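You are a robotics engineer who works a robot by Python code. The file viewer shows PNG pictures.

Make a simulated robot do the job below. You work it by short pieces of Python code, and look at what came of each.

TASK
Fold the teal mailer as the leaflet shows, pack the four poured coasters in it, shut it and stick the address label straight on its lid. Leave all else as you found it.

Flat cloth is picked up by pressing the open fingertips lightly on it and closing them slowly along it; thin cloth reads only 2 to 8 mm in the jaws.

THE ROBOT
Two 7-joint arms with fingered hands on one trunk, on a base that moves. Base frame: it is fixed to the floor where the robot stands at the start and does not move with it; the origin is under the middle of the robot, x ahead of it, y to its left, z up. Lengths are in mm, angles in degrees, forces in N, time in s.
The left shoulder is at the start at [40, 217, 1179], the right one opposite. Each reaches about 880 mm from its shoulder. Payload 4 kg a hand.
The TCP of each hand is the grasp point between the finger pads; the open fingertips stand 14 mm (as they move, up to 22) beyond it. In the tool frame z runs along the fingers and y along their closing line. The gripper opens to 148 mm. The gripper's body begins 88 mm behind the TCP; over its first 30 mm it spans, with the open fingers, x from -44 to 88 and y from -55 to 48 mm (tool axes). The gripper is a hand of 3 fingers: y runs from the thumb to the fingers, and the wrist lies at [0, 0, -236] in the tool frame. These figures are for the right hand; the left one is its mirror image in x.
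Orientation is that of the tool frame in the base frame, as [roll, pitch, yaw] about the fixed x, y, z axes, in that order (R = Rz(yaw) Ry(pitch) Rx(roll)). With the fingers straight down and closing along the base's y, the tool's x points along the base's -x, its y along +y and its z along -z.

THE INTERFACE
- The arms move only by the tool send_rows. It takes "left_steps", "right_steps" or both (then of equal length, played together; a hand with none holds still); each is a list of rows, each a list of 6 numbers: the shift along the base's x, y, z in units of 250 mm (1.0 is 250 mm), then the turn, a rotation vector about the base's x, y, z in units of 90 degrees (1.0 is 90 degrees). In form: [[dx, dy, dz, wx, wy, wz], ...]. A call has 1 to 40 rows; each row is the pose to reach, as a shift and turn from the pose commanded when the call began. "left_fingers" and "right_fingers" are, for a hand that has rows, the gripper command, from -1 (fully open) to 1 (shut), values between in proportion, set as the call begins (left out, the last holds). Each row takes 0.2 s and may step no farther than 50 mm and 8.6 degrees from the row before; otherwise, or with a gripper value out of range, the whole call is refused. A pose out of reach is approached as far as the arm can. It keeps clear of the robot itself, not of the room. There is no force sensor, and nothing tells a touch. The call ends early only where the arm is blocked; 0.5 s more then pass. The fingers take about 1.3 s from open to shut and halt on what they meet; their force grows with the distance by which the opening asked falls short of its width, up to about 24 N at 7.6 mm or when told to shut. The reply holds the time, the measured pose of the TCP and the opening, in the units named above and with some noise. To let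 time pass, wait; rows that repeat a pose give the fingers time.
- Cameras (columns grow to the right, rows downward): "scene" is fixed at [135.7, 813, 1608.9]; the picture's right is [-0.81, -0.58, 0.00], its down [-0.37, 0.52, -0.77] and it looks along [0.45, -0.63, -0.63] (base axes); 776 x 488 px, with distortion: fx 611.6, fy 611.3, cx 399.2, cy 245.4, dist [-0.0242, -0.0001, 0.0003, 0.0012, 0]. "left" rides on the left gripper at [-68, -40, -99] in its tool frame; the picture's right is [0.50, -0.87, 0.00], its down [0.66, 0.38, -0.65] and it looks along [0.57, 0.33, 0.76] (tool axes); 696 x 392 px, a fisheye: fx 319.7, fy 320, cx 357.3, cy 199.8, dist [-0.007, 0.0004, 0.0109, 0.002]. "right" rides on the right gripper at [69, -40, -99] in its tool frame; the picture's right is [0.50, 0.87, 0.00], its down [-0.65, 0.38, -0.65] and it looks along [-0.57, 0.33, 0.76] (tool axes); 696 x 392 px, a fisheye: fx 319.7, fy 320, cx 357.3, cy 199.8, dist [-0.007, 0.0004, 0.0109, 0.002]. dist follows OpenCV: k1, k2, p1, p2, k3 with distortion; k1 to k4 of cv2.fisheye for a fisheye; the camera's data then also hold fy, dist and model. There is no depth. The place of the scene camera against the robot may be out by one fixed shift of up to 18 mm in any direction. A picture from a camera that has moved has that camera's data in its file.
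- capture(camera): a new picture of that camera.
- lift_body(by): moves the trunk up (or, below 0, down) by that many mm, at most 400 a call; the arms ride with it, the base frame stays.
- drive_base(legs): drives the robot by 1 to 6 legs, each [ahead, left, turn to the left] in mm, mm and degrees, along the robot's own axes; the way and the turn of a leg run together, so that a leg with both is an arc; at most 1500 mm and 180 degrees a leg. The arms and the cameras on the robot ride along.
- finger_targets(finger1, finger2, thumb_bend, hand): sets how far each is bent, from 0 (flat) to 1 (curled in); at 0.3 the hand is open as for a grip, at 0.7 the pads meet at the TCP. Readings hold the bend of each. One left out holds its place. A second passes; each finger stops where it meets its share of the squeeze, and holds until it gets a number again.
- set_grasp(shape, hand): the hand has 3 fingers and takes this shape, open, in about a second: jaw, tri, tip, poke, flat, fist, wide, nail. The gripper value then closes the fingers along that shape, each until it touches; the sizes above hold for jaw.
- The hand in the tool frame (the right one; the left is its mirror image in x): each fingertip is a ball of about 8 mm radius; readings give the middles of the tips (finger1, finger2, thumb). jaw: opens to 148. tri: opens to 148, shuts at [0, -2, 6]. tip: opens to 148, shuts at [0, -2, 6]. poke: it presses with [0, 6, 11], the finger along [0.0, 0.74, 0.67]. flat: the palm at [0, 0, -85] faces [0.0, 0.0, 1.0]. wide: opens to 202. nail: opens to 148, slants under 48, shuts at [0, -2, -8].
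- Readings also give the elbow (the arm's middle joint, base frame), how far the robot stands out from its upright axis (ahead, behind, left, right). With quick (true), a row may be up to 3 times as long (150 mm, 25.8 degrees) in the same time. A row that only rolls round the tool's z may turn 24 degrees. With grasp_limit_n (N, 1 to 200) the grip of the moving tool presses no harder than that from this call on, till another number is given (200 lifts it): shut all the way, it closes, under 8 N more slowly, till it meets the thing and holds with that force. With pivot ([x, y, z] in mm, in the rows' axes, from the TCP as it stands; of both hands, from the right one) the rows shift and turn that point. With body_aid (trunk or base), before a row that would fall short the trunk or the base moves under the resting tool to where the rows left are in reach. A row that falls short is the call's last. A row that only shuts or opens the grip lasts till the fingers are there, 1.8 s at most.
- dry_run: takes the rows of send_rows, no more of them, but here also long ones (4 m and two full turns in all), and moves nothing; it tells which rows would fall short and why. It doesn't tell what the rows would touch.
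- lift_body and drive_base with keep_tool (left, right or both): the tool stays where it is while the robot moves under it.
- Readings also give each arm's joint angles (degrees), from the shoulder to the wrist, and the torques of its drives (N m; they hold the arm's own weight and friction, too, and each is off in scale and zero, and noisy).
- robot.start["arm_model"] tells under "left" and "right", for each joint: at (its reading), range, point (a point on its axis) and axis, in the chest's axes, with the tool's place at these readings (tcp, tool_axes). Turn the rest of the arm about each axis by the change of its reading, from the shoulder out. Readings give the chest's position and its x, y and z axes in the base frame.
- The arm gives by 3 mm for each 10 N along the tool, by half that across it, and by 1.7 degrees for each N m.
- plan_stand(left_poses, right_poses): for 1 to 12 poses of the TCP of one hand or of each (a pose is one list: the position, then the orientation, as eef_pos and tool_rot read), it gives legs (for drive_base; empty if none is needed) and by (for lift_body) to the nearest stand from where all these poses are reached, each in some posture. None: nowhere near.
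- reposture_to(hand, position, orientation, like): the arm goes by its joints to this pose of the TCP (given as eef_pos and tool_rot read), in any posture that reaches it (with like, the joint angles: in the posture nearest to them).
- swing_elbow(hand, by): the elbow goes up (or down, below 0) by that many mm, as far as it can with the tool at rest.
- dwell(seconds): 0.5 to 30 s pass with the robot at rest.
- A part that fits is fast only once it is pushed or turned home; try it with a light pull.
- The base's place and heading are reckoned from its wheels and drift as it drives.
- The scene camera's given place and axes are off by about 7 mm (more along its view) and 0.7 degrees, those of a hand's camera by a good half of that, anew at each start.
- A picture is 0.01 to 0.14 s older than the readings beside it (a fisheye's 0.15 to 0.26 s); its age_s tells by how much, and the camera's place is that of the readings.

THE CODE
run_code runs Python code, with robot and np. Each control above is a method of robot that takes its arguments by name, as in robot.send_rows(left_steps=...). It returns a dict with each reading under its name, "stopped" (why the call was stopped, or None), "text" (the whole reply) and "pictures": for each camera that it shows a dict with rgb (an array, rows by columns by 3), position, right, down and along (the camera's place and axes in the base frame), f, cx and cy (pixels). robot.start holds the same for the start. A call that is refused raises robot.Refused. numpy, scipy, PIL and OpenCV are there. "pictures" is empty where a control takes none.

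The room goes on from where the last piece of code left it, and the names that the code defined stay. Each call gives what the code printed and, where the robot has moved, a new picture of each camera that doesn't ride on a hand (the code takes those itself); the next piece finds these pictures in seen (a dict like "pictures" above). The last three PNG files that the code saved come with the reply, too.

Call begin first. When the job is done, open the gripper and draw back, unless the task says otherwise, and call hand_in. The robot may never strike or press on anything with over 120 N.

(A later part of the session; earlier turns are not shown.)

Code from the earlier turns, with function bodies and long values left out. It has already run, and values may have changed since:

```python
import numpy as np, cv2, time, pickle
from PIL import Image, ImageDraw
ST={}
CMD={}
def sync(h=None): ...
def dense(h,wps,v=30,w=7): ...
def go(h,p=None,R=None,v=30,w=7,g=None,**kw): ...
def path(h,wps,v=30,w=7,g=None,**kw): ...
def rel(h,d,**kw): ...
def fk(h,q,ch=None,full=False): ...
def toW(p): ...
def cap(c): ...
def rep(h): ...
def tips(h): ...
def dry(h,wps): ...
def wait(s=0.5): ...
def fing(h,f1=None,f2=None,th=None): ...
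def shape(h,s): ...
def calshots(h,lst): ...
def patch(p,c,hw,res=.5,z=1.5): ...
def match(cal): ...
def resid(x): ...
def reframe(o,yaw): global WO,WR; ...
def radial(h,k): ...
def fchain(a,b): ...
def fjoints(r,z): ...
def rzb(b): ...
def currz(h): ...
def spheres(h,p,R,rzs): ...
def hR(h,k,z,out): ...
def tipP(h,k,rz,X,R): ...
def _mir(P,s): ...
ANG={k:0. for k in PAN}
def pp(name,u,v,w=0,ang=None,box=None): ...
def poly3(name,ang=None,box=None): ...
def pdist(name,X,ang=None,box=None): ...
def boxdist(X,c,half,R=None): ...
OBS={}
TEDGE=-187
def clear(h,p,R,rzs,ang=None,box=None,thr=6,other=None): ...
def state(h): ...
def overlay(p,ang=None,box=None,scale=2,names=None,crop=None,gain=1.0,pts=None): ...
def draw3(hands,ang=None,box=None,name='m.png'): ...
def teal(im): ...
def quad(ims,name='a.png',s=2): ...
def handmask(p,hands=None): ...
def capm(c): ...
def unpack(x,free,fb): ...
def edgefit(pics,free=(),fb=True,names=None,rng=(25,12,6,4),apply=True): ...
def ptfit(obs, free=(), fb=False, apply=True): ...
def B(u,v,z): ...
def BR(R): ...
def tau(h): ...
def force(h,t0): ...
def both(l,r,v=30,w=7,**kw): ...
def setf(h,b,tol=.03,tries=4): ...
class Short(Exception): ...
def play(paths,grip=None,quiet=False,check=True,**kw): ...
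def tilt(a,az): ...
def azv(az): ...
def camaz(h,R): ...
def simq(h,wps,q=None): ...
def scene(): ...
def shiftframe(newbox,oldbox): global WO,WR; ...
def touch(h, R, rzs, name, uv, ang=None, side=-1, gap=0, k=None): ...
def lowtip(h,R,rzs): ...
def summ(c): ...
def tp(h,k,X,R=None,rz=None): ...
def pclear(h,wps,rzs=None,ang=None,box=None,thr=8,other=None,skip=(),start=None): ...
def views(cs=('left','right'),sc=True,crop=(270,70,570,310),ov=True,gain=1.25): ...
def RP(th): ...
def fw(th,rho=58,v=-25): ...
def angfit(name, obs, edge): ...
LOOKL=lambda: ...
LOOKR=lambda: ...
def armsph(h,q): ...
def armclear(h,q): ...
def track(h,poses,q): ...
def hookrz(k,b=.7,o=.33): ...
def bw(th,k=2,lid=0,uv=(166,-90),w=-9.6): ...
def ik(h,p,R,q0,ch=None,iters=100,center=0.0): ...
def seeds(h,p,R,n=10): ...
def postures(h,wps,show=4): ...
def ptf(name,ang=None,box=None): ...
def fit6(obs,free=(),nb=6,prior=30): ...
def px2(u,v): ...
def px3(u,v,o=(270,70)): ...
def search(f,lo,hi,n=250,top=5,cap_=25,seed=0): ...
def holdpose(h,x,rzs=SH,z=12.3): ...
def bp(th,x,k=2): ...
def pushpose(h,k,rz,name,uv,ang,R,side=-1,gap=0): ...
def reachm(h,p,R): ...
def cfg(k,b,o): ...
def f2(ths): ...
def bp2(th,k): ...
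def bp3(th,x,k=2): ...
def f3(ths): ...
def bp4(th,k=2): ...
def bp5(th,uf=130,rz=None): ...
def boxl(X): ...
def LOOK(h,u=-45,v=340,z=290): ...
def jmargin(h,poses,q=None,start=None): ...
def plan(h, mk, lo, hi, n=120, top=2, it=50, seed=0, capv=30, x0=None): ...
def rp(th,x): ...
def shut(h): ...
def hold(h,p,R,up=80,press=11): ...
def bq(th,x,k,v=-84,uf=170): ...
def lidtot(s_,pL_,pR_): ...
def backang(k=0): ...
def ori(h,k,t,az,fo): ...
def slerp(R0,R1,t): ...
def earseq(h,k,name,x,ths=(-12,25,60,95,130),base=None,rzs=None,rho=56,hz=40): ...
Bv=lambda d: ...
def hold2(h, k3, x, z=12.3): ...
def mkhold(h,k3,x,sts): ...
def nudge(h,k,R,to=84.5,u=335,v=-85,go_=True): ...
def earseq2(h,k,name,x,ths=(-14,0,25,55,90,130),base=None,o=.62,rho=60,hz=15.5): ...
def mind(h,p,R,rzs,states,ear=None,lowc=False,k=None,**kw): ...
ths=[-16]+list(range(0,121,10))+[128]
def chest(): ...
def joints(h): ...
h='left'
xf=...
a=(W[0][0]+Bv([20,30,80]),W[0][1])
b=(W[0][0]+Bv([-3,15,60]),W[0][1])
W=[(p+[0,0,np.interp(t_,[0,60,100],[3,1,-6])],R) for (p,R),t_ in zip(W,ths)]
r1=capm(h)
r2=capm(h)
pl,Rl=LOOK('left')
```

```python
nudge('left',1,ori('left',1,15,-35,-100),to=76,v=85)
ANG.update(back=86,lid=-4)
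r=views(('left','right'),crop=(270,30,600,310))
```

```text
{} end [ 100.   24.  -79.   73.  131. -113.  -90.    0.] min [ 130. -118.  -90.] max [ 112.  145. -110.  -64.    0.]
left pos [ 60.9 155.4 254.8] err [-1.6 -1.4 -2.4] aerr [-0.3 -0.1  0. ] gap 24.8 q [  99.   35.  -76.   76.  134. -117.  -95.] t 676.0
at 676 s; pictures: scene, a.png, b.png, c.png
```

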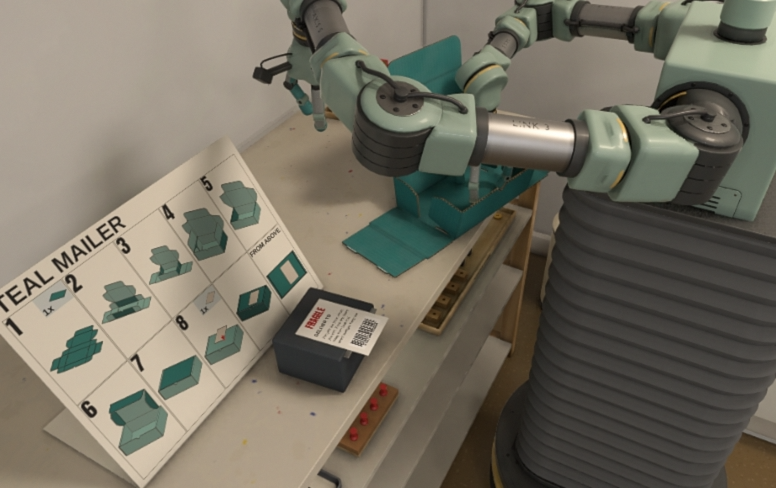

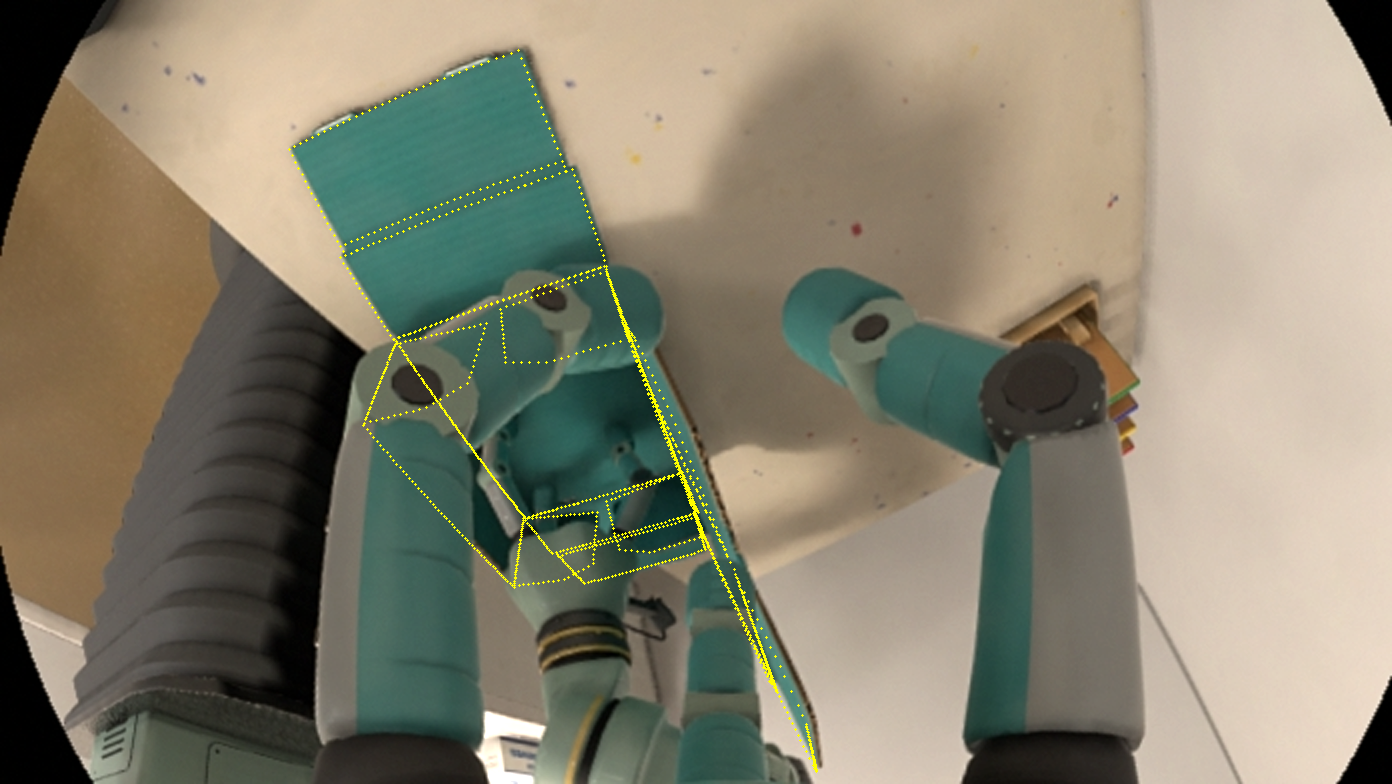

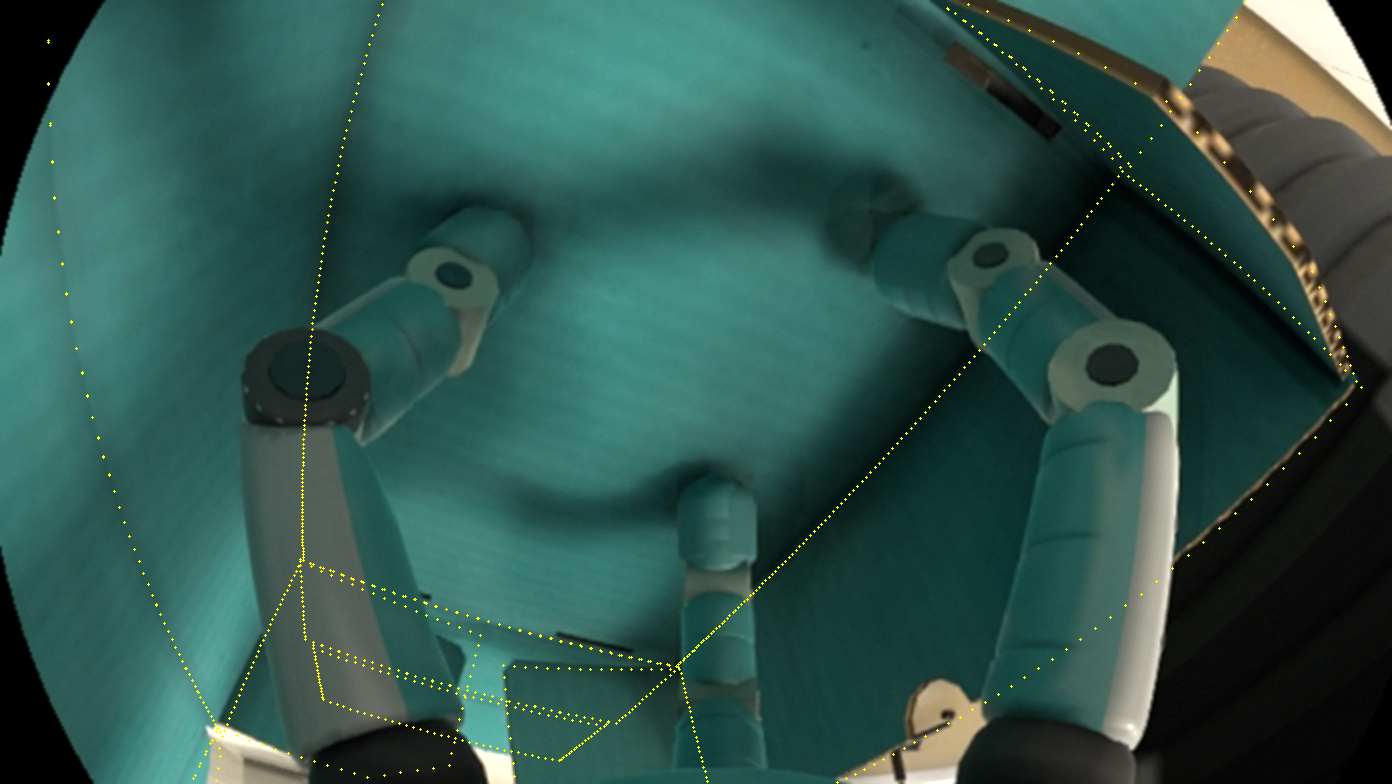

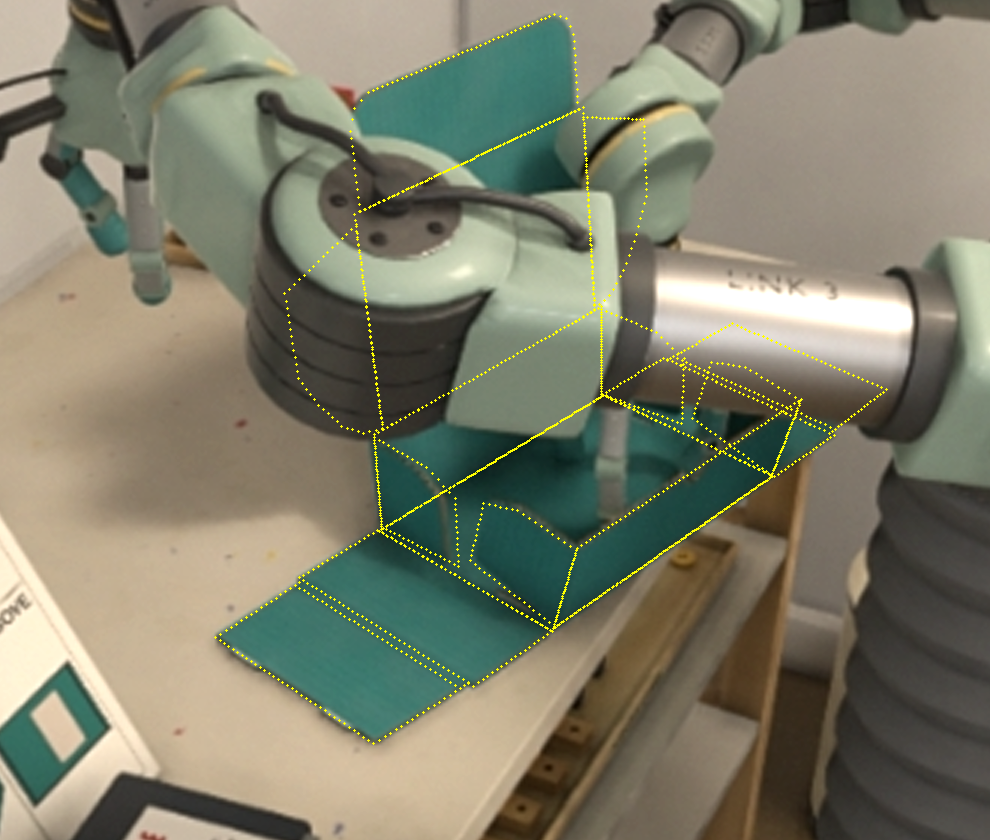

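```python
ANG.update(back=85.3,lid=-3,beL=83,beR=86)
OBS['under']=([TEDGE+12+300,200,-230],[300,640,200],None)
def sideang(n,th,psi): return {'side'+n:th,'strip'+n:psi/2,'in'+n:psi/2}
STG=[(0,0),(10,8),(20,17),(30,25),(40,34),(52,34),(65,34),(78,34),(90,34),(90,50),(90,70),(90,90),(90,105)]
def sideseq(h,k,n,x,stg=STG,b=.3,o=.62,oth=None):
    s=1 if n=='L' else -1; rzs=cfg(k,b,o); out=[]
    R0=ori(h,k,*x[:3]); R1=ori(h,k,*x[3:6]); R2=ori(h,k,*x[6:9])
    for th,psi in stg:
        a=dict(ANG,**sideang(n,th,psi))
        R=slerp(R0,R1,th/90) if psi<=34 else slerp(R1,R2,min(1,(psi-34)/66))
        u=np.interp(th,[0,90],[-15,-6]) if psi<=34 else np.interp(psi,[34,100],[-6,-2])
        p,_=pushpose(h,k,rzs[k],'in'+n,(u,s*(197+50)),a,R,side=-1)
        nrm=ptf('in'+n,a)[0][:,2]
        for it in range(40):
            X,r_,nm=spheres(h,p,R,rzs)
            if (pdist('in'+n,X,a)-r_-1.4).min()>-.7 and (th>15 or ((X-pp('in'+n,0,s*240,0,a))@nrm)[nm.index('f%d_tip'%k)]<0): break
            p=p-nrm*1.0
        out.append((p,R,rzs,a,dict(ignore=('in'+n,),tipfree=(),others=[] if oth is None else [oth])))
    return out
xh=[-31,42,180,8,.46,.33]
pH,RH,rzH=hold2('left',2,xh); print(summ(clear('left',pH,RH,rzH,dict(ANG,front=88,**sideang('R',90,90)),thr=35)))
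oth=('left',pH,RH,rzH)
ANG['front']=88
sv=CMD['right']; CMD['right']=(B(-25,-300,130),ori('right',1,15,80,90)); q_=ik('right',*CMD['right'],np.array([100,55,-105,125,-120,95,70.]))[0]; print(q_.round(0))
jo=joints; joints=lambda h: q_ if h=='right' else jo(h)
xs=plan('right',lambda x:sideseq('right',1,'R',x,stg=[STG[i] for i in (0,2,4,6,8,10,12)],oth=oth),[15,30,60,5,30,70,0,30,80],[45,120,110,35,130,110,12,150,100],n=40,top=2,it=40,capv=20,x0=[28,75,80,20,80,88,4,90,90])
joints=jo; CMD['right']=sv; ANG['front']=78
for p,R,rz_,a,kw in sideseq('right',1,'R',xs): print(a['sideR'],a['inR']*2,boxl(p),boxl(p+R.apply(radial('right',1)*82+[0,0,6])),summ(clear('right',p,R,rz_,a,thr=20,other=oth)))
```

```text
{'floor': (1.1, 'f0_tip'), 'front': (16.0, 'f2_0'), 'feL': (9.1, 'f1_1'), 'beL': (28.4, 'f1_1'), 'sideL': (23.1, 'f1_2'), 'inR': (22.6, 'f0_0'), 'table': (4.4, 'f0_tip'), 'under': (24.4, 'f1_tip')}
[ 102.   81.  -97.  142. -111.   91.   80.]
(15.7, 'under:f1_tip') [45.0, 109.0, 79.0, 17.0, 130.0, 70.0, 0.0, 43.0, 96.0]
(13.3, 'joint') [25.0, 120.0, 83.0, 34.0, 105.0, 77.0, 9.0, 55.0, 96.0]
0 0.0 [ -48.1 -310.3  -57.8] [ -15.  -247.   -17.2] {'inR': (-0.2, 'f1_1'), 'table': (16.4, 'f1_tip')}
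10 8.0 [ -46.7 -313.1  -18. ] [ -14.  -247.4   19.2] {'inR': (0.5, 'f1_2')}
20 17.0 [ -45.2 -305.2   19.3] [ -13.  -237.4   52.9] {'inR': (0.6, 'f1_tip')}
30 25.0 [ -43.7 -291.6   48.9] [ -12.  -221.9   78.8] {'inR': (0.8, 'f1_tip')}
40 34.0 [ -42.3 -271.2   74.1] [ -11.  -199.8  100.2] {'inR': (1.0, 'f1_tip')}
52 34.0 [ -40.6 -250.8   93.8] [  -9.8 -177.6  115.2] {'inR': (1.1, 'f1_tip')}
65 34.0 [ -38.8 -225.4  109.6] [  -8.5 -150.7  125.8] {'inR': (1.2, 'f1_tip')}
78 34.0 [ -37.1 -197.9  119.2] [  -7.2 -122.   130.1] {'inR': (1.3, 'f1_tip')}
90 34.0 [ -35.5 -171.9  122.3] [ -6.  -95.4 128.3] {'inR': (1.3, 'f1_tip')}
90 50.0 [ -25.2 -161.9  116.4] [ -5.  -82.3 120.6] {'inR': (1.3, 'f1_tip')}
90 70.0 [ -12.1 -151.5  105.6] [ -3.8 -69.7 106.6] {'inR': (1.3, 'f1_tip')}
90 90.0 [   0.9 -144.6   92.5] [ -2.6 -62.6  89.2] {'inR': (1.3, 'f1_tip')}
90 105.0 [   7.2 -142.7   80.9] [ -2.  -61.2  75.3] {'inR': (1.1, 'f1_tip')}
at 676 s; pictures: none, as the robot has not moved
```

```python
S=sideseq('right',1,'R',xs); WS=[(p,R) for p,R,*_ in S]
p0,R0=CMD['right']
wr=[(p0+[0,0,25],R0),(p0+Bv([-5,0,112]),R0),(B(-10,-230,130),R0),(B(-10,-350,90),slerp(R0,WS[0][1],.7))]
print(pclear('right',wr[1:],thr=20,start=wr[0]),simq('right',wr),dry('right',wr))
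xh=[-31,39,180,8,.46,.3]; pH,RH,rzH=hold2('left',2,xh)
wl=[(B(-30,265,220),CMD['left'][1]),(B(-40,250,180),RH),(pH+[0,0,105],RH)]
print(pclear('left',wl,thr=25),pclear('left',[(pH,RH)],rzH,thr=25,start=wl[-1]),simq('left',wl+[(pH,RH)]),dry('left',wl+[(pH,RH)]))
```

```text
{} end [ 81.  87. -89. 118. -89.  89.  50.   0.] min [-126.   89.   50.] max [133. -89. 113.  77.   0.] every row is in reach
{} {'feL': (12.3, 'f1_1'), 'front': (2.6, 'f2_0'), 'floor': (1.1, 'f0_tip'), 'table': (4.4, 'f1_tip'), 'under': (24.4, 'f0_tip')} end [ 104.   12. -123.  111.  122.  -70.   91.    0.] min [ 122. -115.  -92.] max [115. 146. -70.  91.   0.] left hand would fall short: row 3, 4 (row 3: the arm would meet the other arm; short by 36.0 mm and 0.0 degrees; the last pose is in reach with the trunk moved by -300.0 mm; with body_aid the robot looks for a place from which the rows are in reach)
at 676 s; pictures: scene
```

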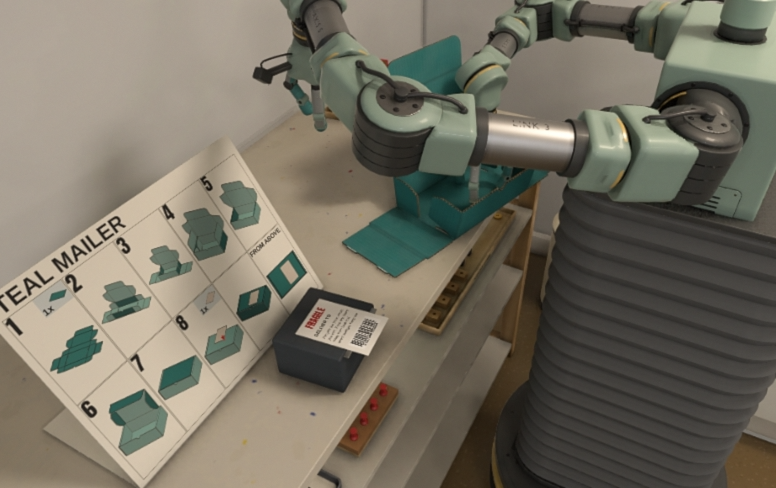

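```python
go('right',*wr[0],v=8); sync('right'); path('right',wr[1:])
path('left',wl)
setf('left',(.46,.46,.12)); sync('left')
print(pclear('left',[(pH,RH)],thr=25))
go('left',pH+[0,0,7],RH,v=15); t0=tau('left'); print(boxl(tips('left')))
go('left',pH+[0,0,-6],RH,v=4); wait(.5); print(force('left',t0),boxl(tips('left')),np.array(currz('left')).ravel())
setf('right',(.62,.3,.62))
r=views(('left','right'),crop=(270,30,600,310))
```

```text
right pos [-148.   -83.9   35.9] err [-0.1 -0.6 -0.6] aerr [ 0.2 -0.2  0.1] gap 67.9 q [  86.   19.  -96.  112. -126.  106.   78.] t 677.2
right pos [-238.7 -385.5   90. ] err [-1.5 -1.3  0. ] aerr [-0.   0.1 -0.1] gap 68.0 q [ 81.  88. -89. 119. -89.  89.  51.] t 681.9
left pos [-165.4   -1.   125.8] err [-0.4 -1.8 -1.1] aerr [-0.  -0.   0.1] gap 24.8 q [ 117.   15. -118.  114.  138.  -77.   89.] t 690.6
left fingers [ 52.1   6.   51.9   5.7 104.8  -7.1]
{'feL': (12.3, 'f1_1'), 'floor': (1.1, 'f0_tip'), 'front': (13.0, 'f2_0'), 'table': (4.4, 'f1_tip'), 'under': (24.4, 'f0_tip')}
left pos [-163.7    1.8   27.8] err [ 1.4  1.  -1.1] aerr [0.3 0.1 0. ] gap 123.5 q [ 106.   13. -123.  112.  122.  -70.   91.] t 695.5
[[ -30.3   -4.8   18. ]
 [ -30.7   85.6   18.7]
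 [-157.8   40.4   49.8]]
left pos [-164.5    1.9   22.4] err [0.6 1.1 6.5] aerr [-0.3 -0.7  0. ] gap 123.6 q [ 105.   13. -124.  113.  120.  -69.   92.] t 696.9
[-0.5  0.8 15.9] [[ -31.1   -7.1   12.7]
 [ -31.2   84.3   11.9]
 [-157.4   38.4   40.2]] [ 51.4   4.7  51.7   5.3 104.8  -7.1]
right fingers [23.6  6.1 81.6  6.2 23.   6.3]
at 700 s; pictures: scene, a.png, b.png, c.png
```

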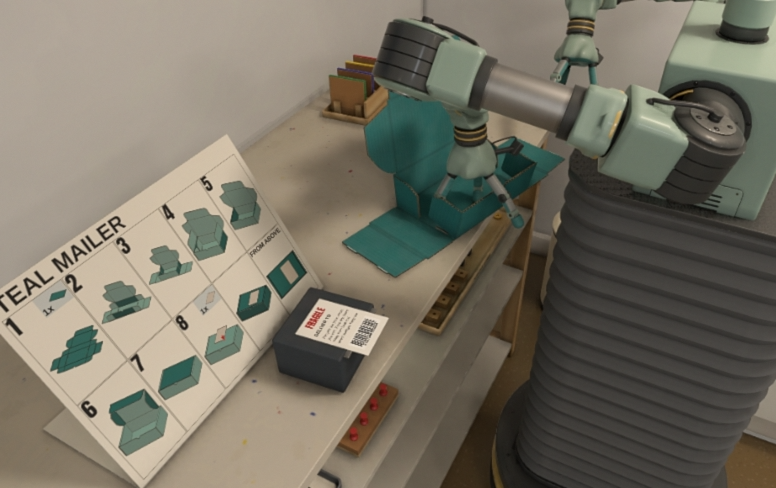

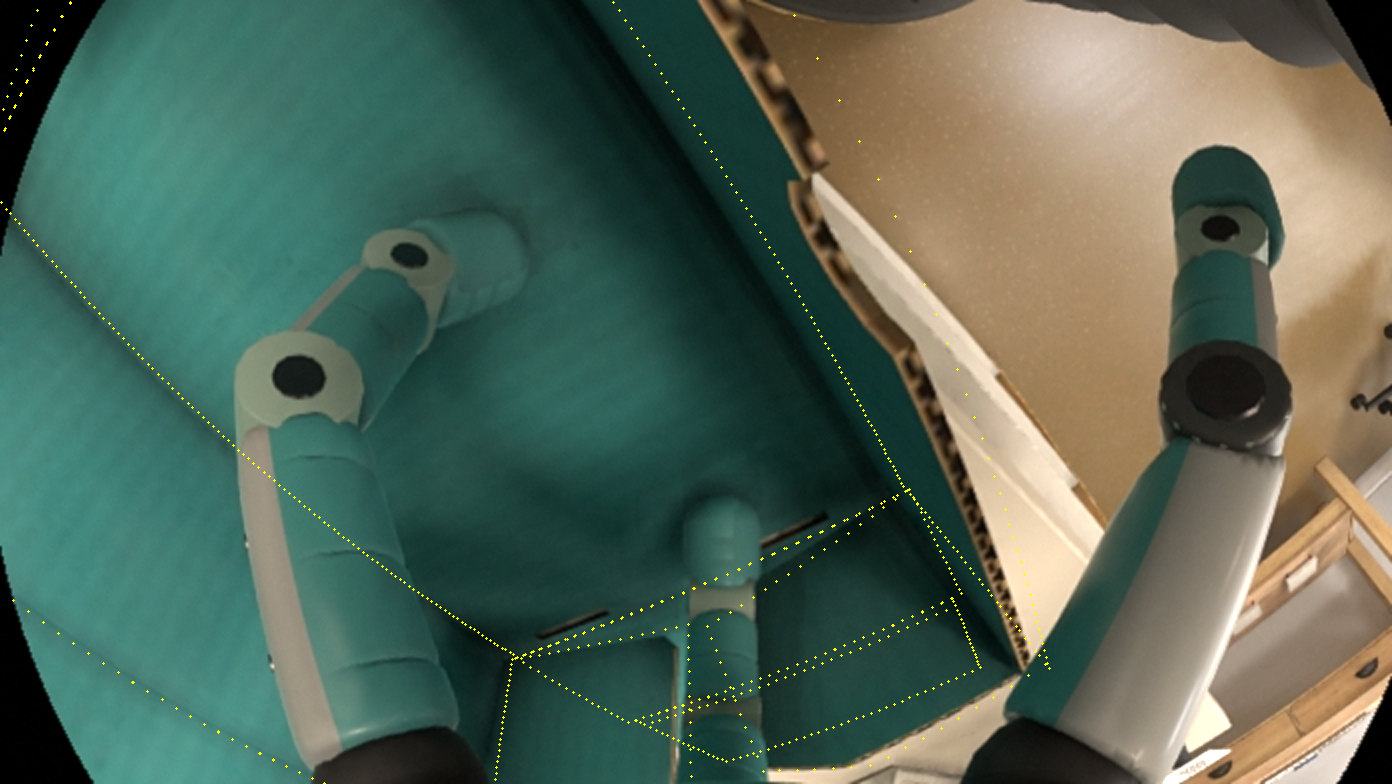

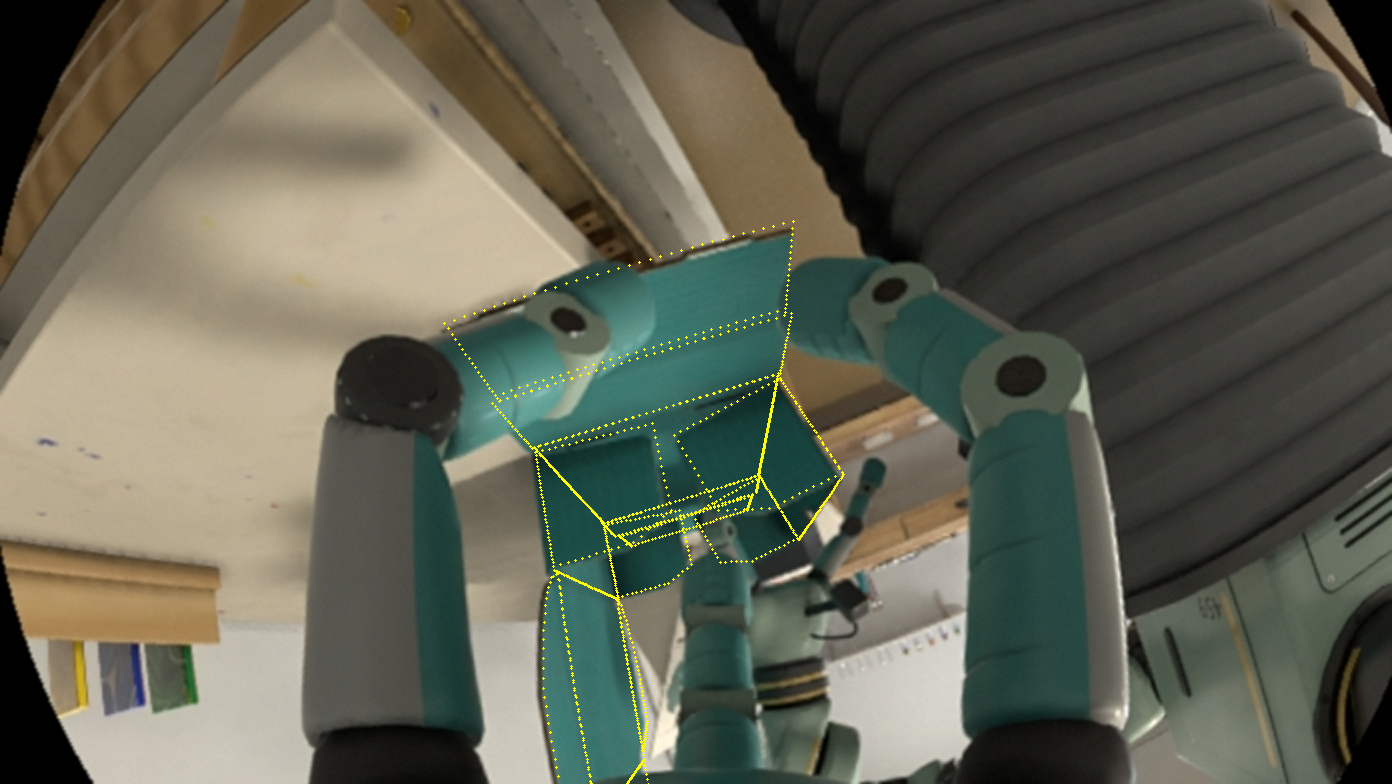

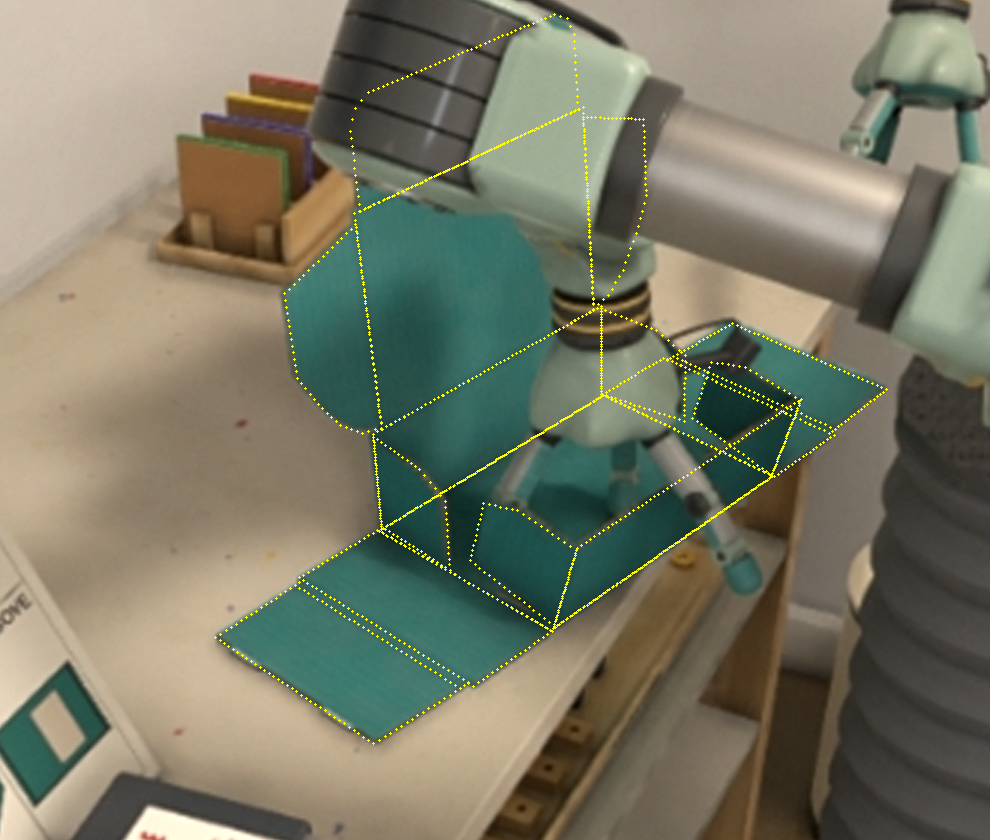

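```python
rel('left',[0,0,-2],v=3,quiet=True)
ims=[]
for b in (.5,.55,.575):
    fing('left',th=b); wait(1.0); print(b,boxl(tips('left'))[2],currz('left')[2])
    s_=scene(); ims.append(np.array(overlay(s_,dict(ANG,front=88),scale=5,crop=(400,140,560,260),gain=1.5,names=['front','feL','feR'])))
Image.fromarray(np.vstack([np.hstack(ims[:2]),np.hstack([ims[2],ims[2]*0])])).save('a.png')
```

```text
0.5 [-120.3   38.9   21.5] (62.6, 9.5)
0.55 [-92.2  38.3  21. ] (36.3, 5.9)
0.575 [-86.8  36.6  20.7] (31.9, 7.0)
at 707 s; pictures: scene, a.png
```

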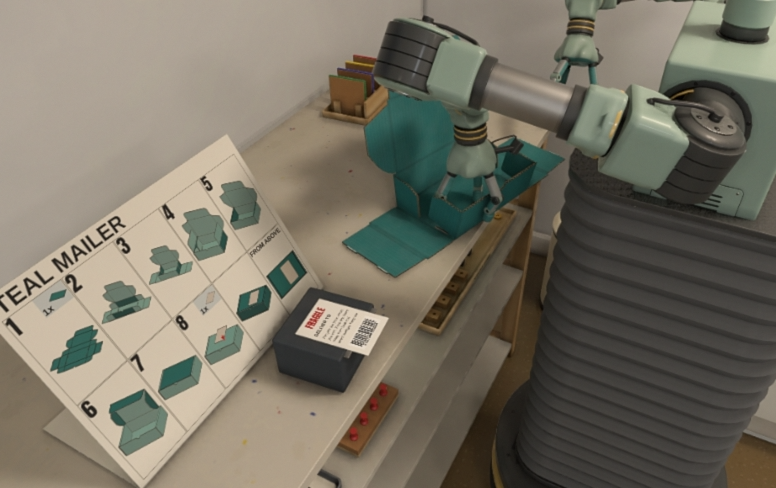

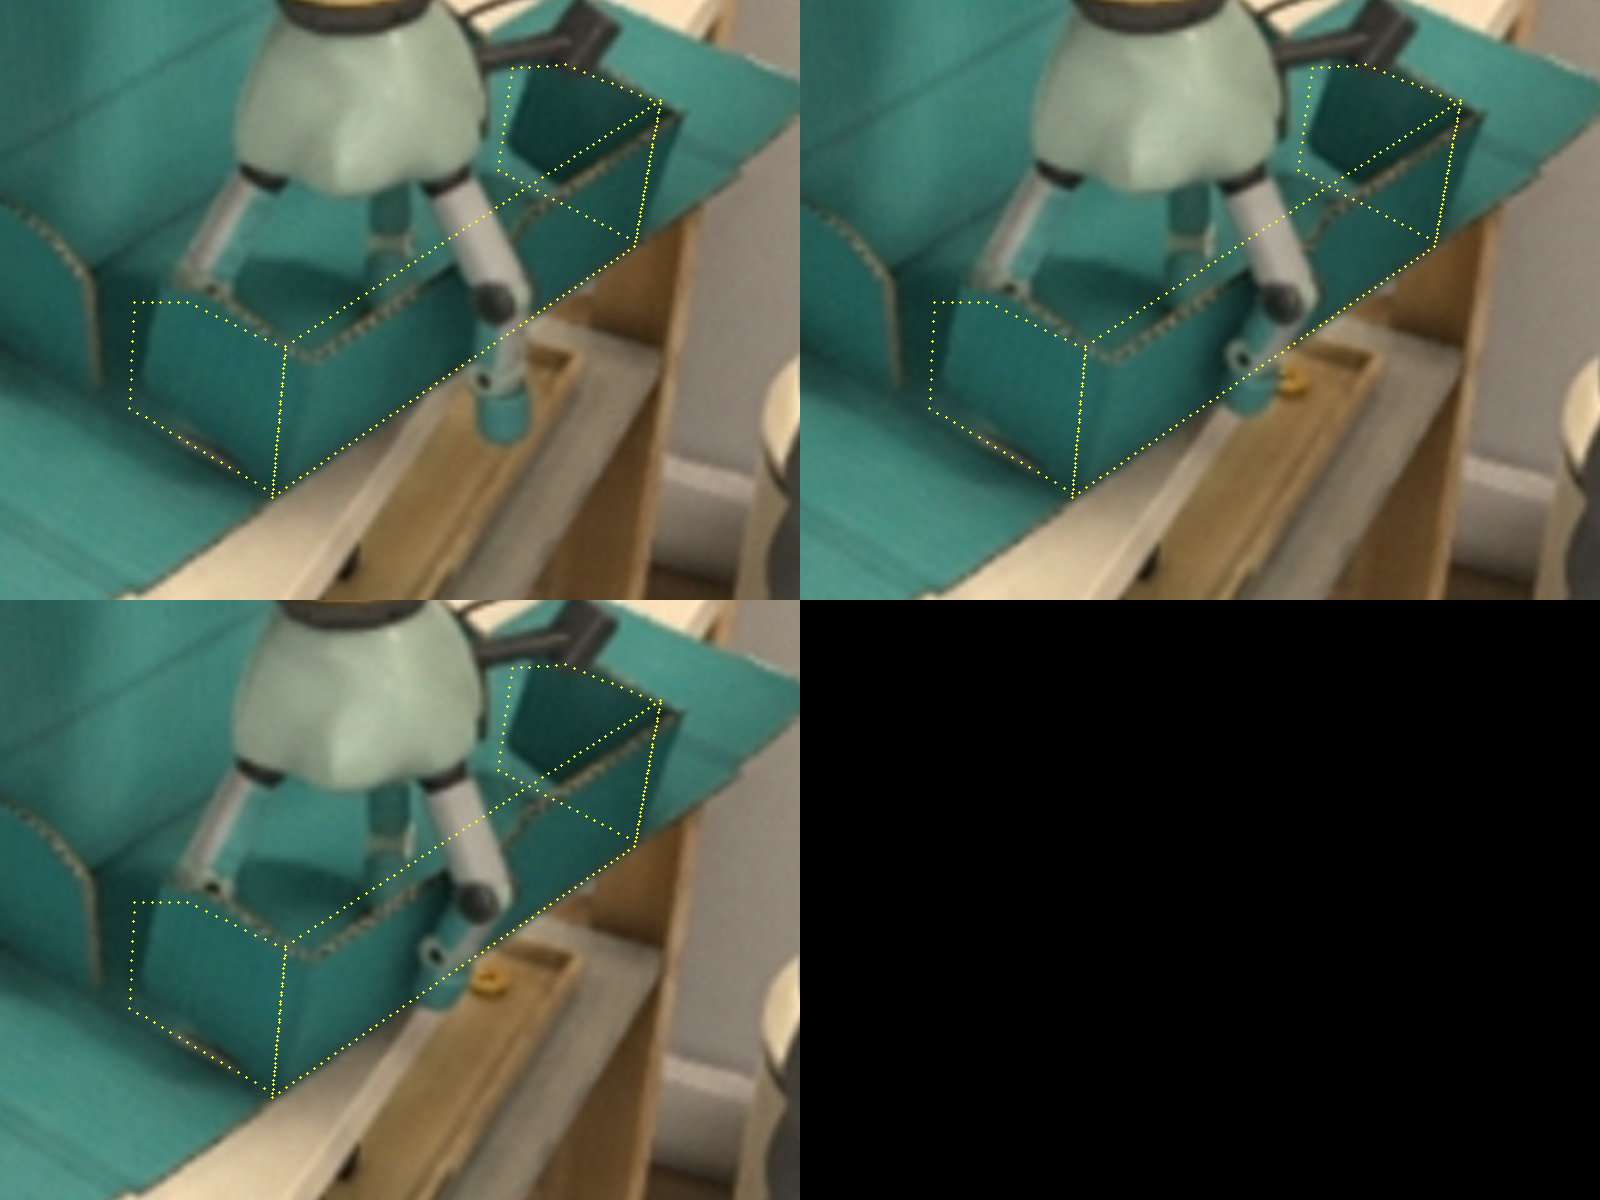

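```python
ims=[]
for b in (.595,.612):
    fing('left',th=b); wait(1.0); print(b,boxl(tips('left'))[2],currz('left')[2])
    s_=scene(); ims.append(np.array(overlay(s_,dict(ANG,front=88),scale=5,crop=(400,140,560,260),gain=1.5,names=['front','feL','feR'])))
Image.fromarray(np.hstack(ims)).save('a.png')
```

```text
0.595 [-84.1  38.1  20. ] (29.3, 6.5)
0.612 [-81.1  40.5  15.9] (24.1, 6.9)
at 711 s; pictures: scene, a.png
```

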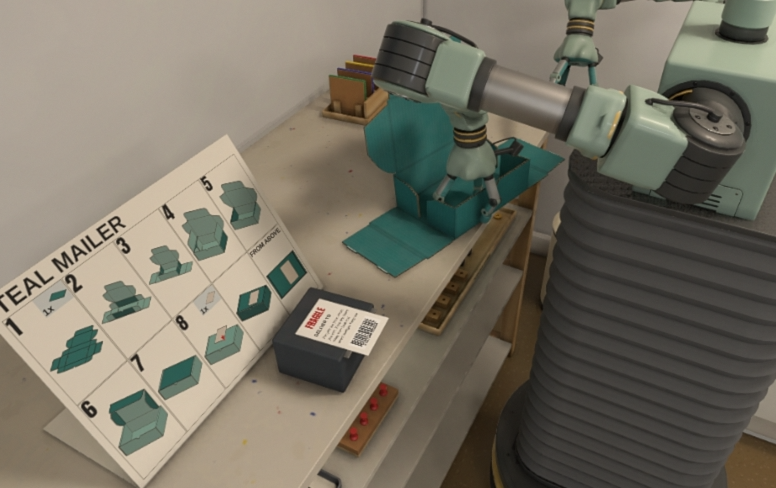

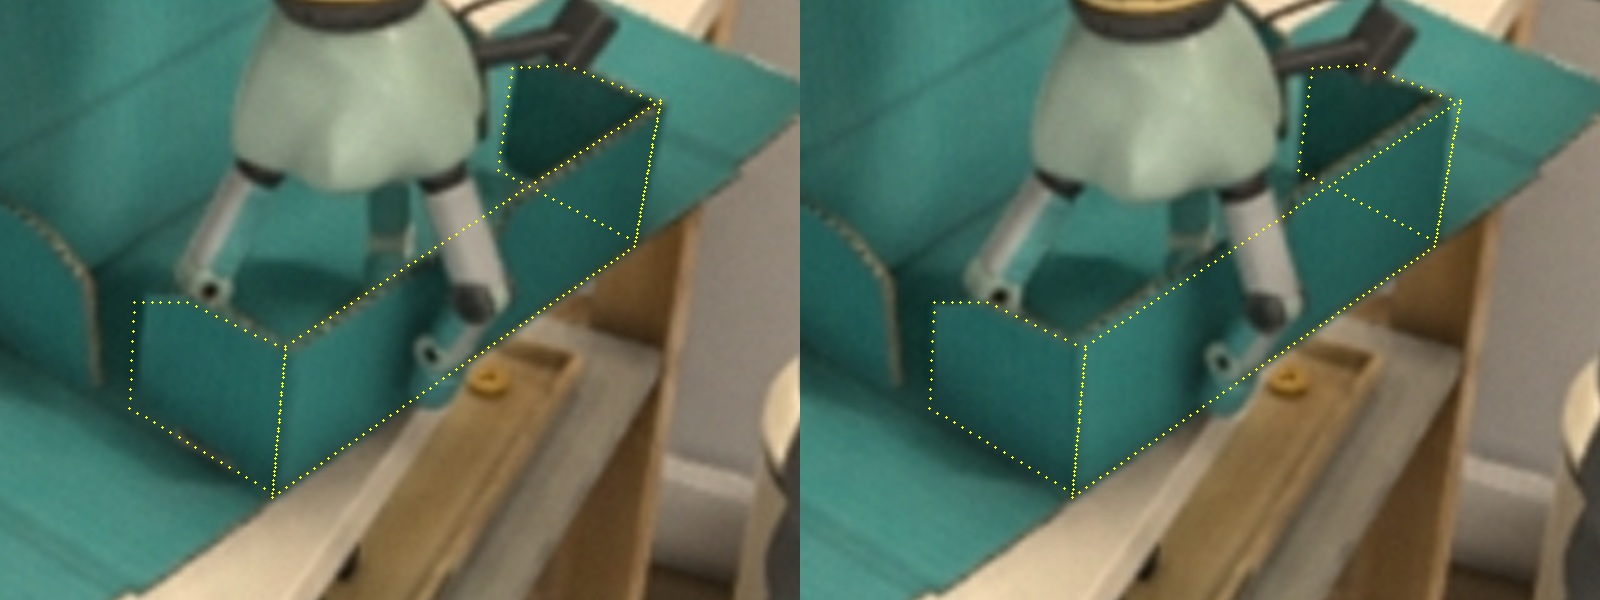

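```python
fing('left',th=.55); wait(1.0); rep('left'); print(force('left',t0),boxl(tips('left')),np.array(currz('left')).ravel())
ANG['front']=89
r=views(('left','right'),crop=(330,100,600,300))
```

```text
left pos [-163.7   -0.5   24.6] err [ 1.3 -1.3 10.7] aerr [-0.6 -1.4  0. ] gap 60.5 q [ 105.   13. -124.  113.  119.  -68.   93.] t 713.4
[-0.1 -1.2 23.4] [[-31.5  -6.3  13.2]
 [-30.3  83.1  13.3]
 [-91.2  38.6  21.5]] [50.5  8.9 51.6  8.3 36.2  7.2]
at 713 s; pictures: scene, a.png, b.png, c.png
```

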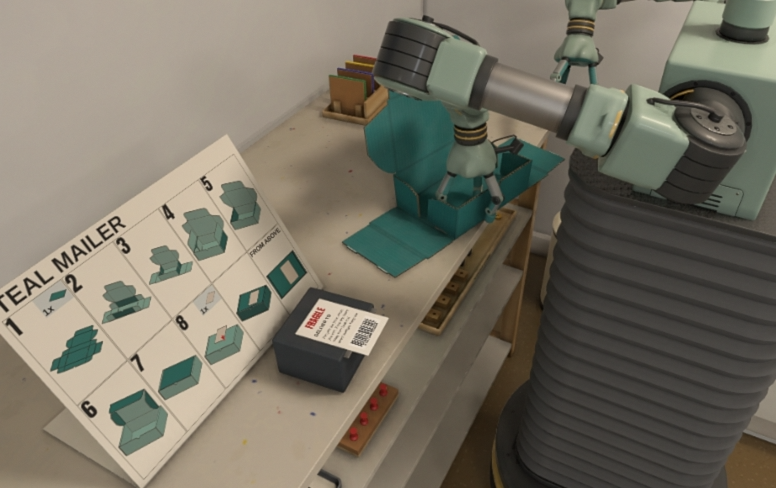

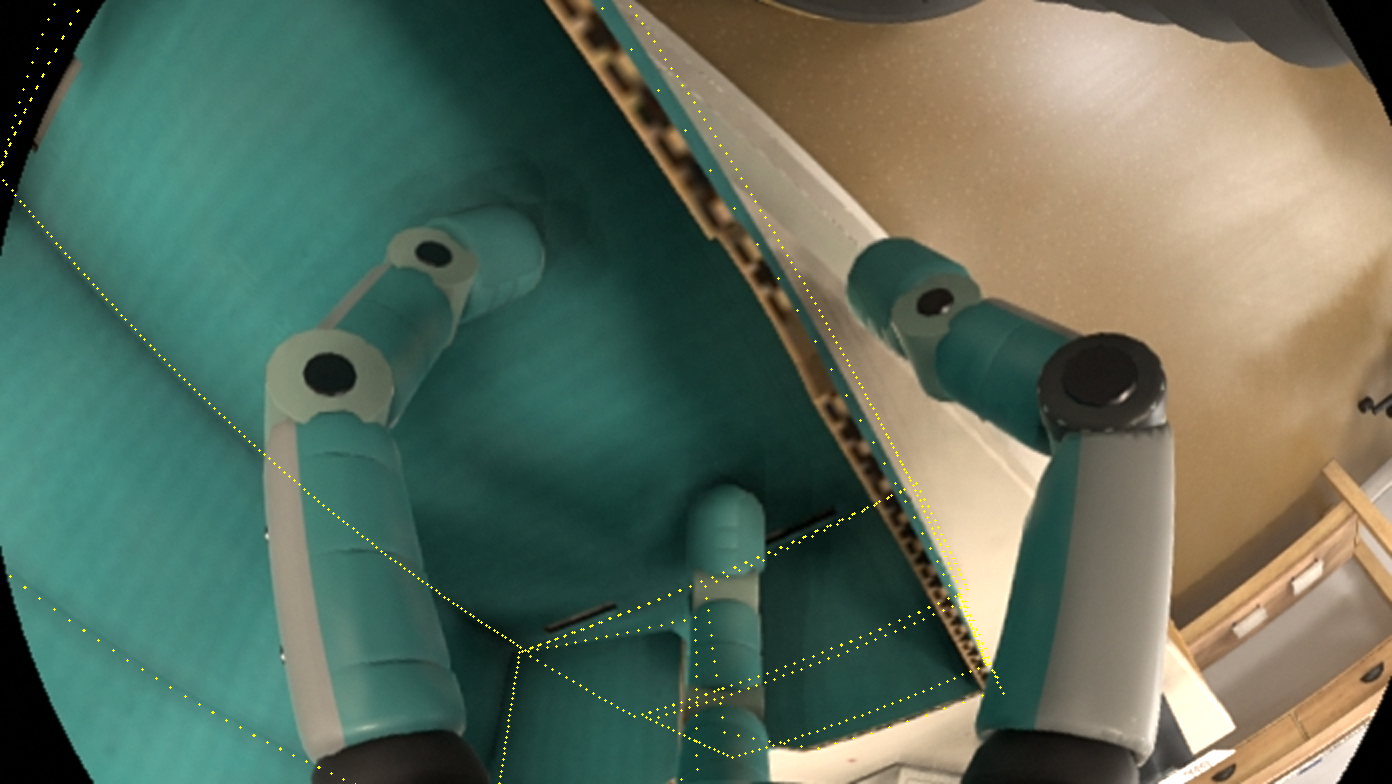

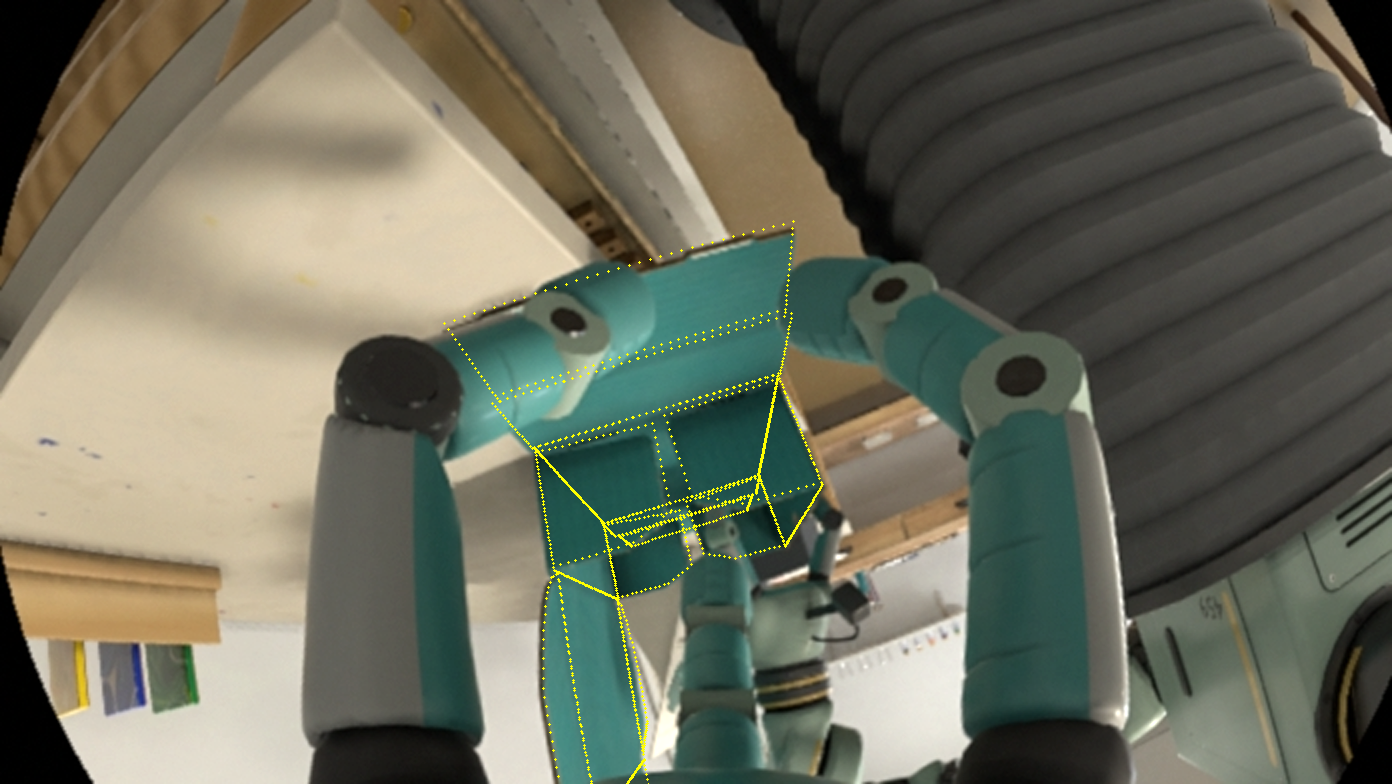

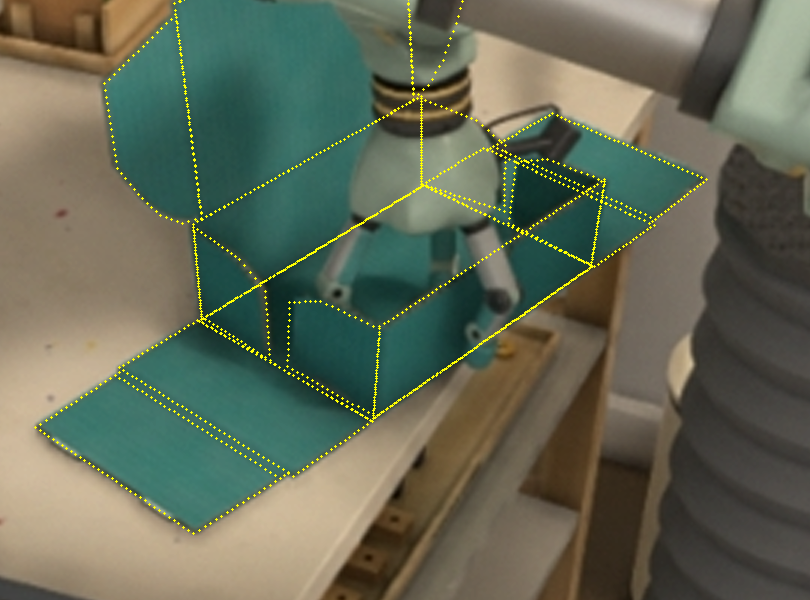

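```python
h='right'
S=sideseq('right',1,'R',xs); WS=[(p,R) for p,R,*_ in S]
a=(WS[0][0]+Bv([-5,-60,95]),WS[0][1]); b=(WS[0][0]+Bv([-3,-50,-8]),WS[0][1]); c=(WS[0][0]+Bv([0,0,-8]),WS[0][1])
print(pclear(h,[a,b,c],thr=25)); print(simq(h,[a,b,c]+WS)); t=dry(h,[a,b,c]+WS); print(t)
q=joints(h); Q,E=track(h,dense(h,[a,b,c]+WS,40,10),q); print(min(armclear(h,x) for x in Q))
```

```text
{'inR': (6.2, 'f1_1'), 'table': (16.4, 'f1_tip'), 'under': (18.8, 'f1_tip')}
end [ 101.   37. -107.  126. -116.   91.  100.    0.] min [-116.   45.   36.] max [134. -59.  92. 119.   0.]
every row is in reach
(np.float64(7.57813805224211), 'counterstuff')
at 713 s; pictures: scene
```

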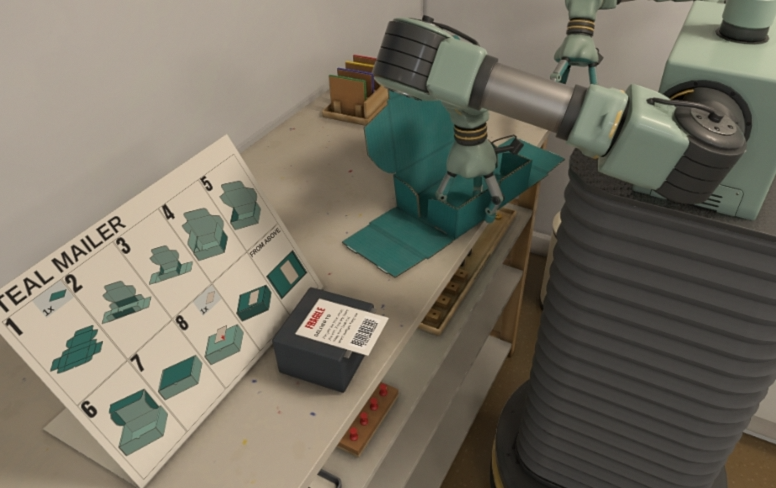

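```python
print(toW(ST['right_elbow']) if 'right_elbow' in ST else [k for k in ST])
a=(WS[0][0]+Bv([0,-42,80]),WS[0][1]); b=(WS[0][0]+Bv([-2,-38,-8]),WS[0][1])
print(pclear(h,[a,b,c],thr=25))
Q,E=track(h,dense(h,[a,b,c]+WS[:4],40,10),q)
for x in Q: print(x.round(0),fk(h,x,None,True)[2][3].round(0),armclear(h,x))
```

```text
[-466.6 -620.8  327.8]
{'inR': (6.2, 'f1_1'), 'table': (16.4, 'f1_tip'), 'under': (18.8, 'f1_tip')}
[ 75.  90. -93. 118. -80.  76.  52.] [-487. -624.  322.] (np.float64(35.38620512113832), 'counterstuff')
[ 69.  92. -99. 116. -68.  63.  48.] [-502. -625.  321.] (np.float64(21.512834184796688), 'counterstuff')
[  67.   90. -102.  114.  -66.   59.   46.] [-488. -624.  313.] (np.float64(31.70595955717235), 'counterstuff')
[  64.   87. -105.  111.  -63.   54.   43.] [-473. -622.  303.] (np.float64(43.726456937812884), 'counterstuff')
[  62.   84. -107.  108.  -60.   50.   39.] [-458. -619.  291.] (np.float64(57.29918001870536), 'counterstuff')
[  63.   80. -107.  111.  -63.   45.   49.] [-438. -615.  282.] (np.float64(77.3481170988122), 'counterstuff')
[  64.   81. -107.  112.  -64.   46.   50.] [-441. -616.  285.] (np.float64(73.7883060335968), 'counterstuff')
[  71.   85. -106.  118.  -74.   53.   61.] [-458. -620.  302.] (np.float64(58.927572463477276), 'counterstuff')
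[  76.   86. -103.  124.  -82.   60.   71.] [-462. -622.  311.] (np.float64(56.33753347393494), 'counterstuff')
[  81.   85. -100.  128.  -88.   66.   81.] [-452. -620.  316.] (np.float64(66.79659602634817), 'counterstuff')
at 713 s; pictures: none, as the robot has not moved
```

```python
path(h,[a,b],v=25); go(h,*c,v=10); print(boxl(tips(h)))
r1=capm(h); overlay(r1,gain=1.3).save('b.png')
path(h,WS[:5],v=10); wait(.5)
ANG.update(sideang('R',40,34)); print(boxl(tips(h))[1])
r=views(('right',),crop=(330,60,600,300))
```

```text
right pos [-275.3 -372.5  -66.8] err [-0.3 -1.9 -1. ] aerr [ 0.  -0.1 -0. ] gap 25.2 q [  59.   85. -104.  108.  -60.   50.   39.] t 715.6
right pos [-262.1 -334.9  -67.7] err [-0.3  0.  -1.9] aerr [ 0. -0. -0.] gap 25.2 q [  62.   81. -107.  112.  -63.   44.   49.] t 717.0
[[ -72.9 -310.9  -68.9]
 [ -15.4 -247.3  -27.5]
 [ -37.3 -317.9  -87.4]]
right pos [-244.9 -300.8   75. ] err [-0.4 -1.5  0.9] aerr [ 0.2 -0.1 -0.2] gap 25.2 q [ 81.  82. -93. 132. -93.  71.  90.] t 721.2
[ -19.6 -202.2  103.2]
at 723 s; pictures: scene, b.png, a.png, c.png
```

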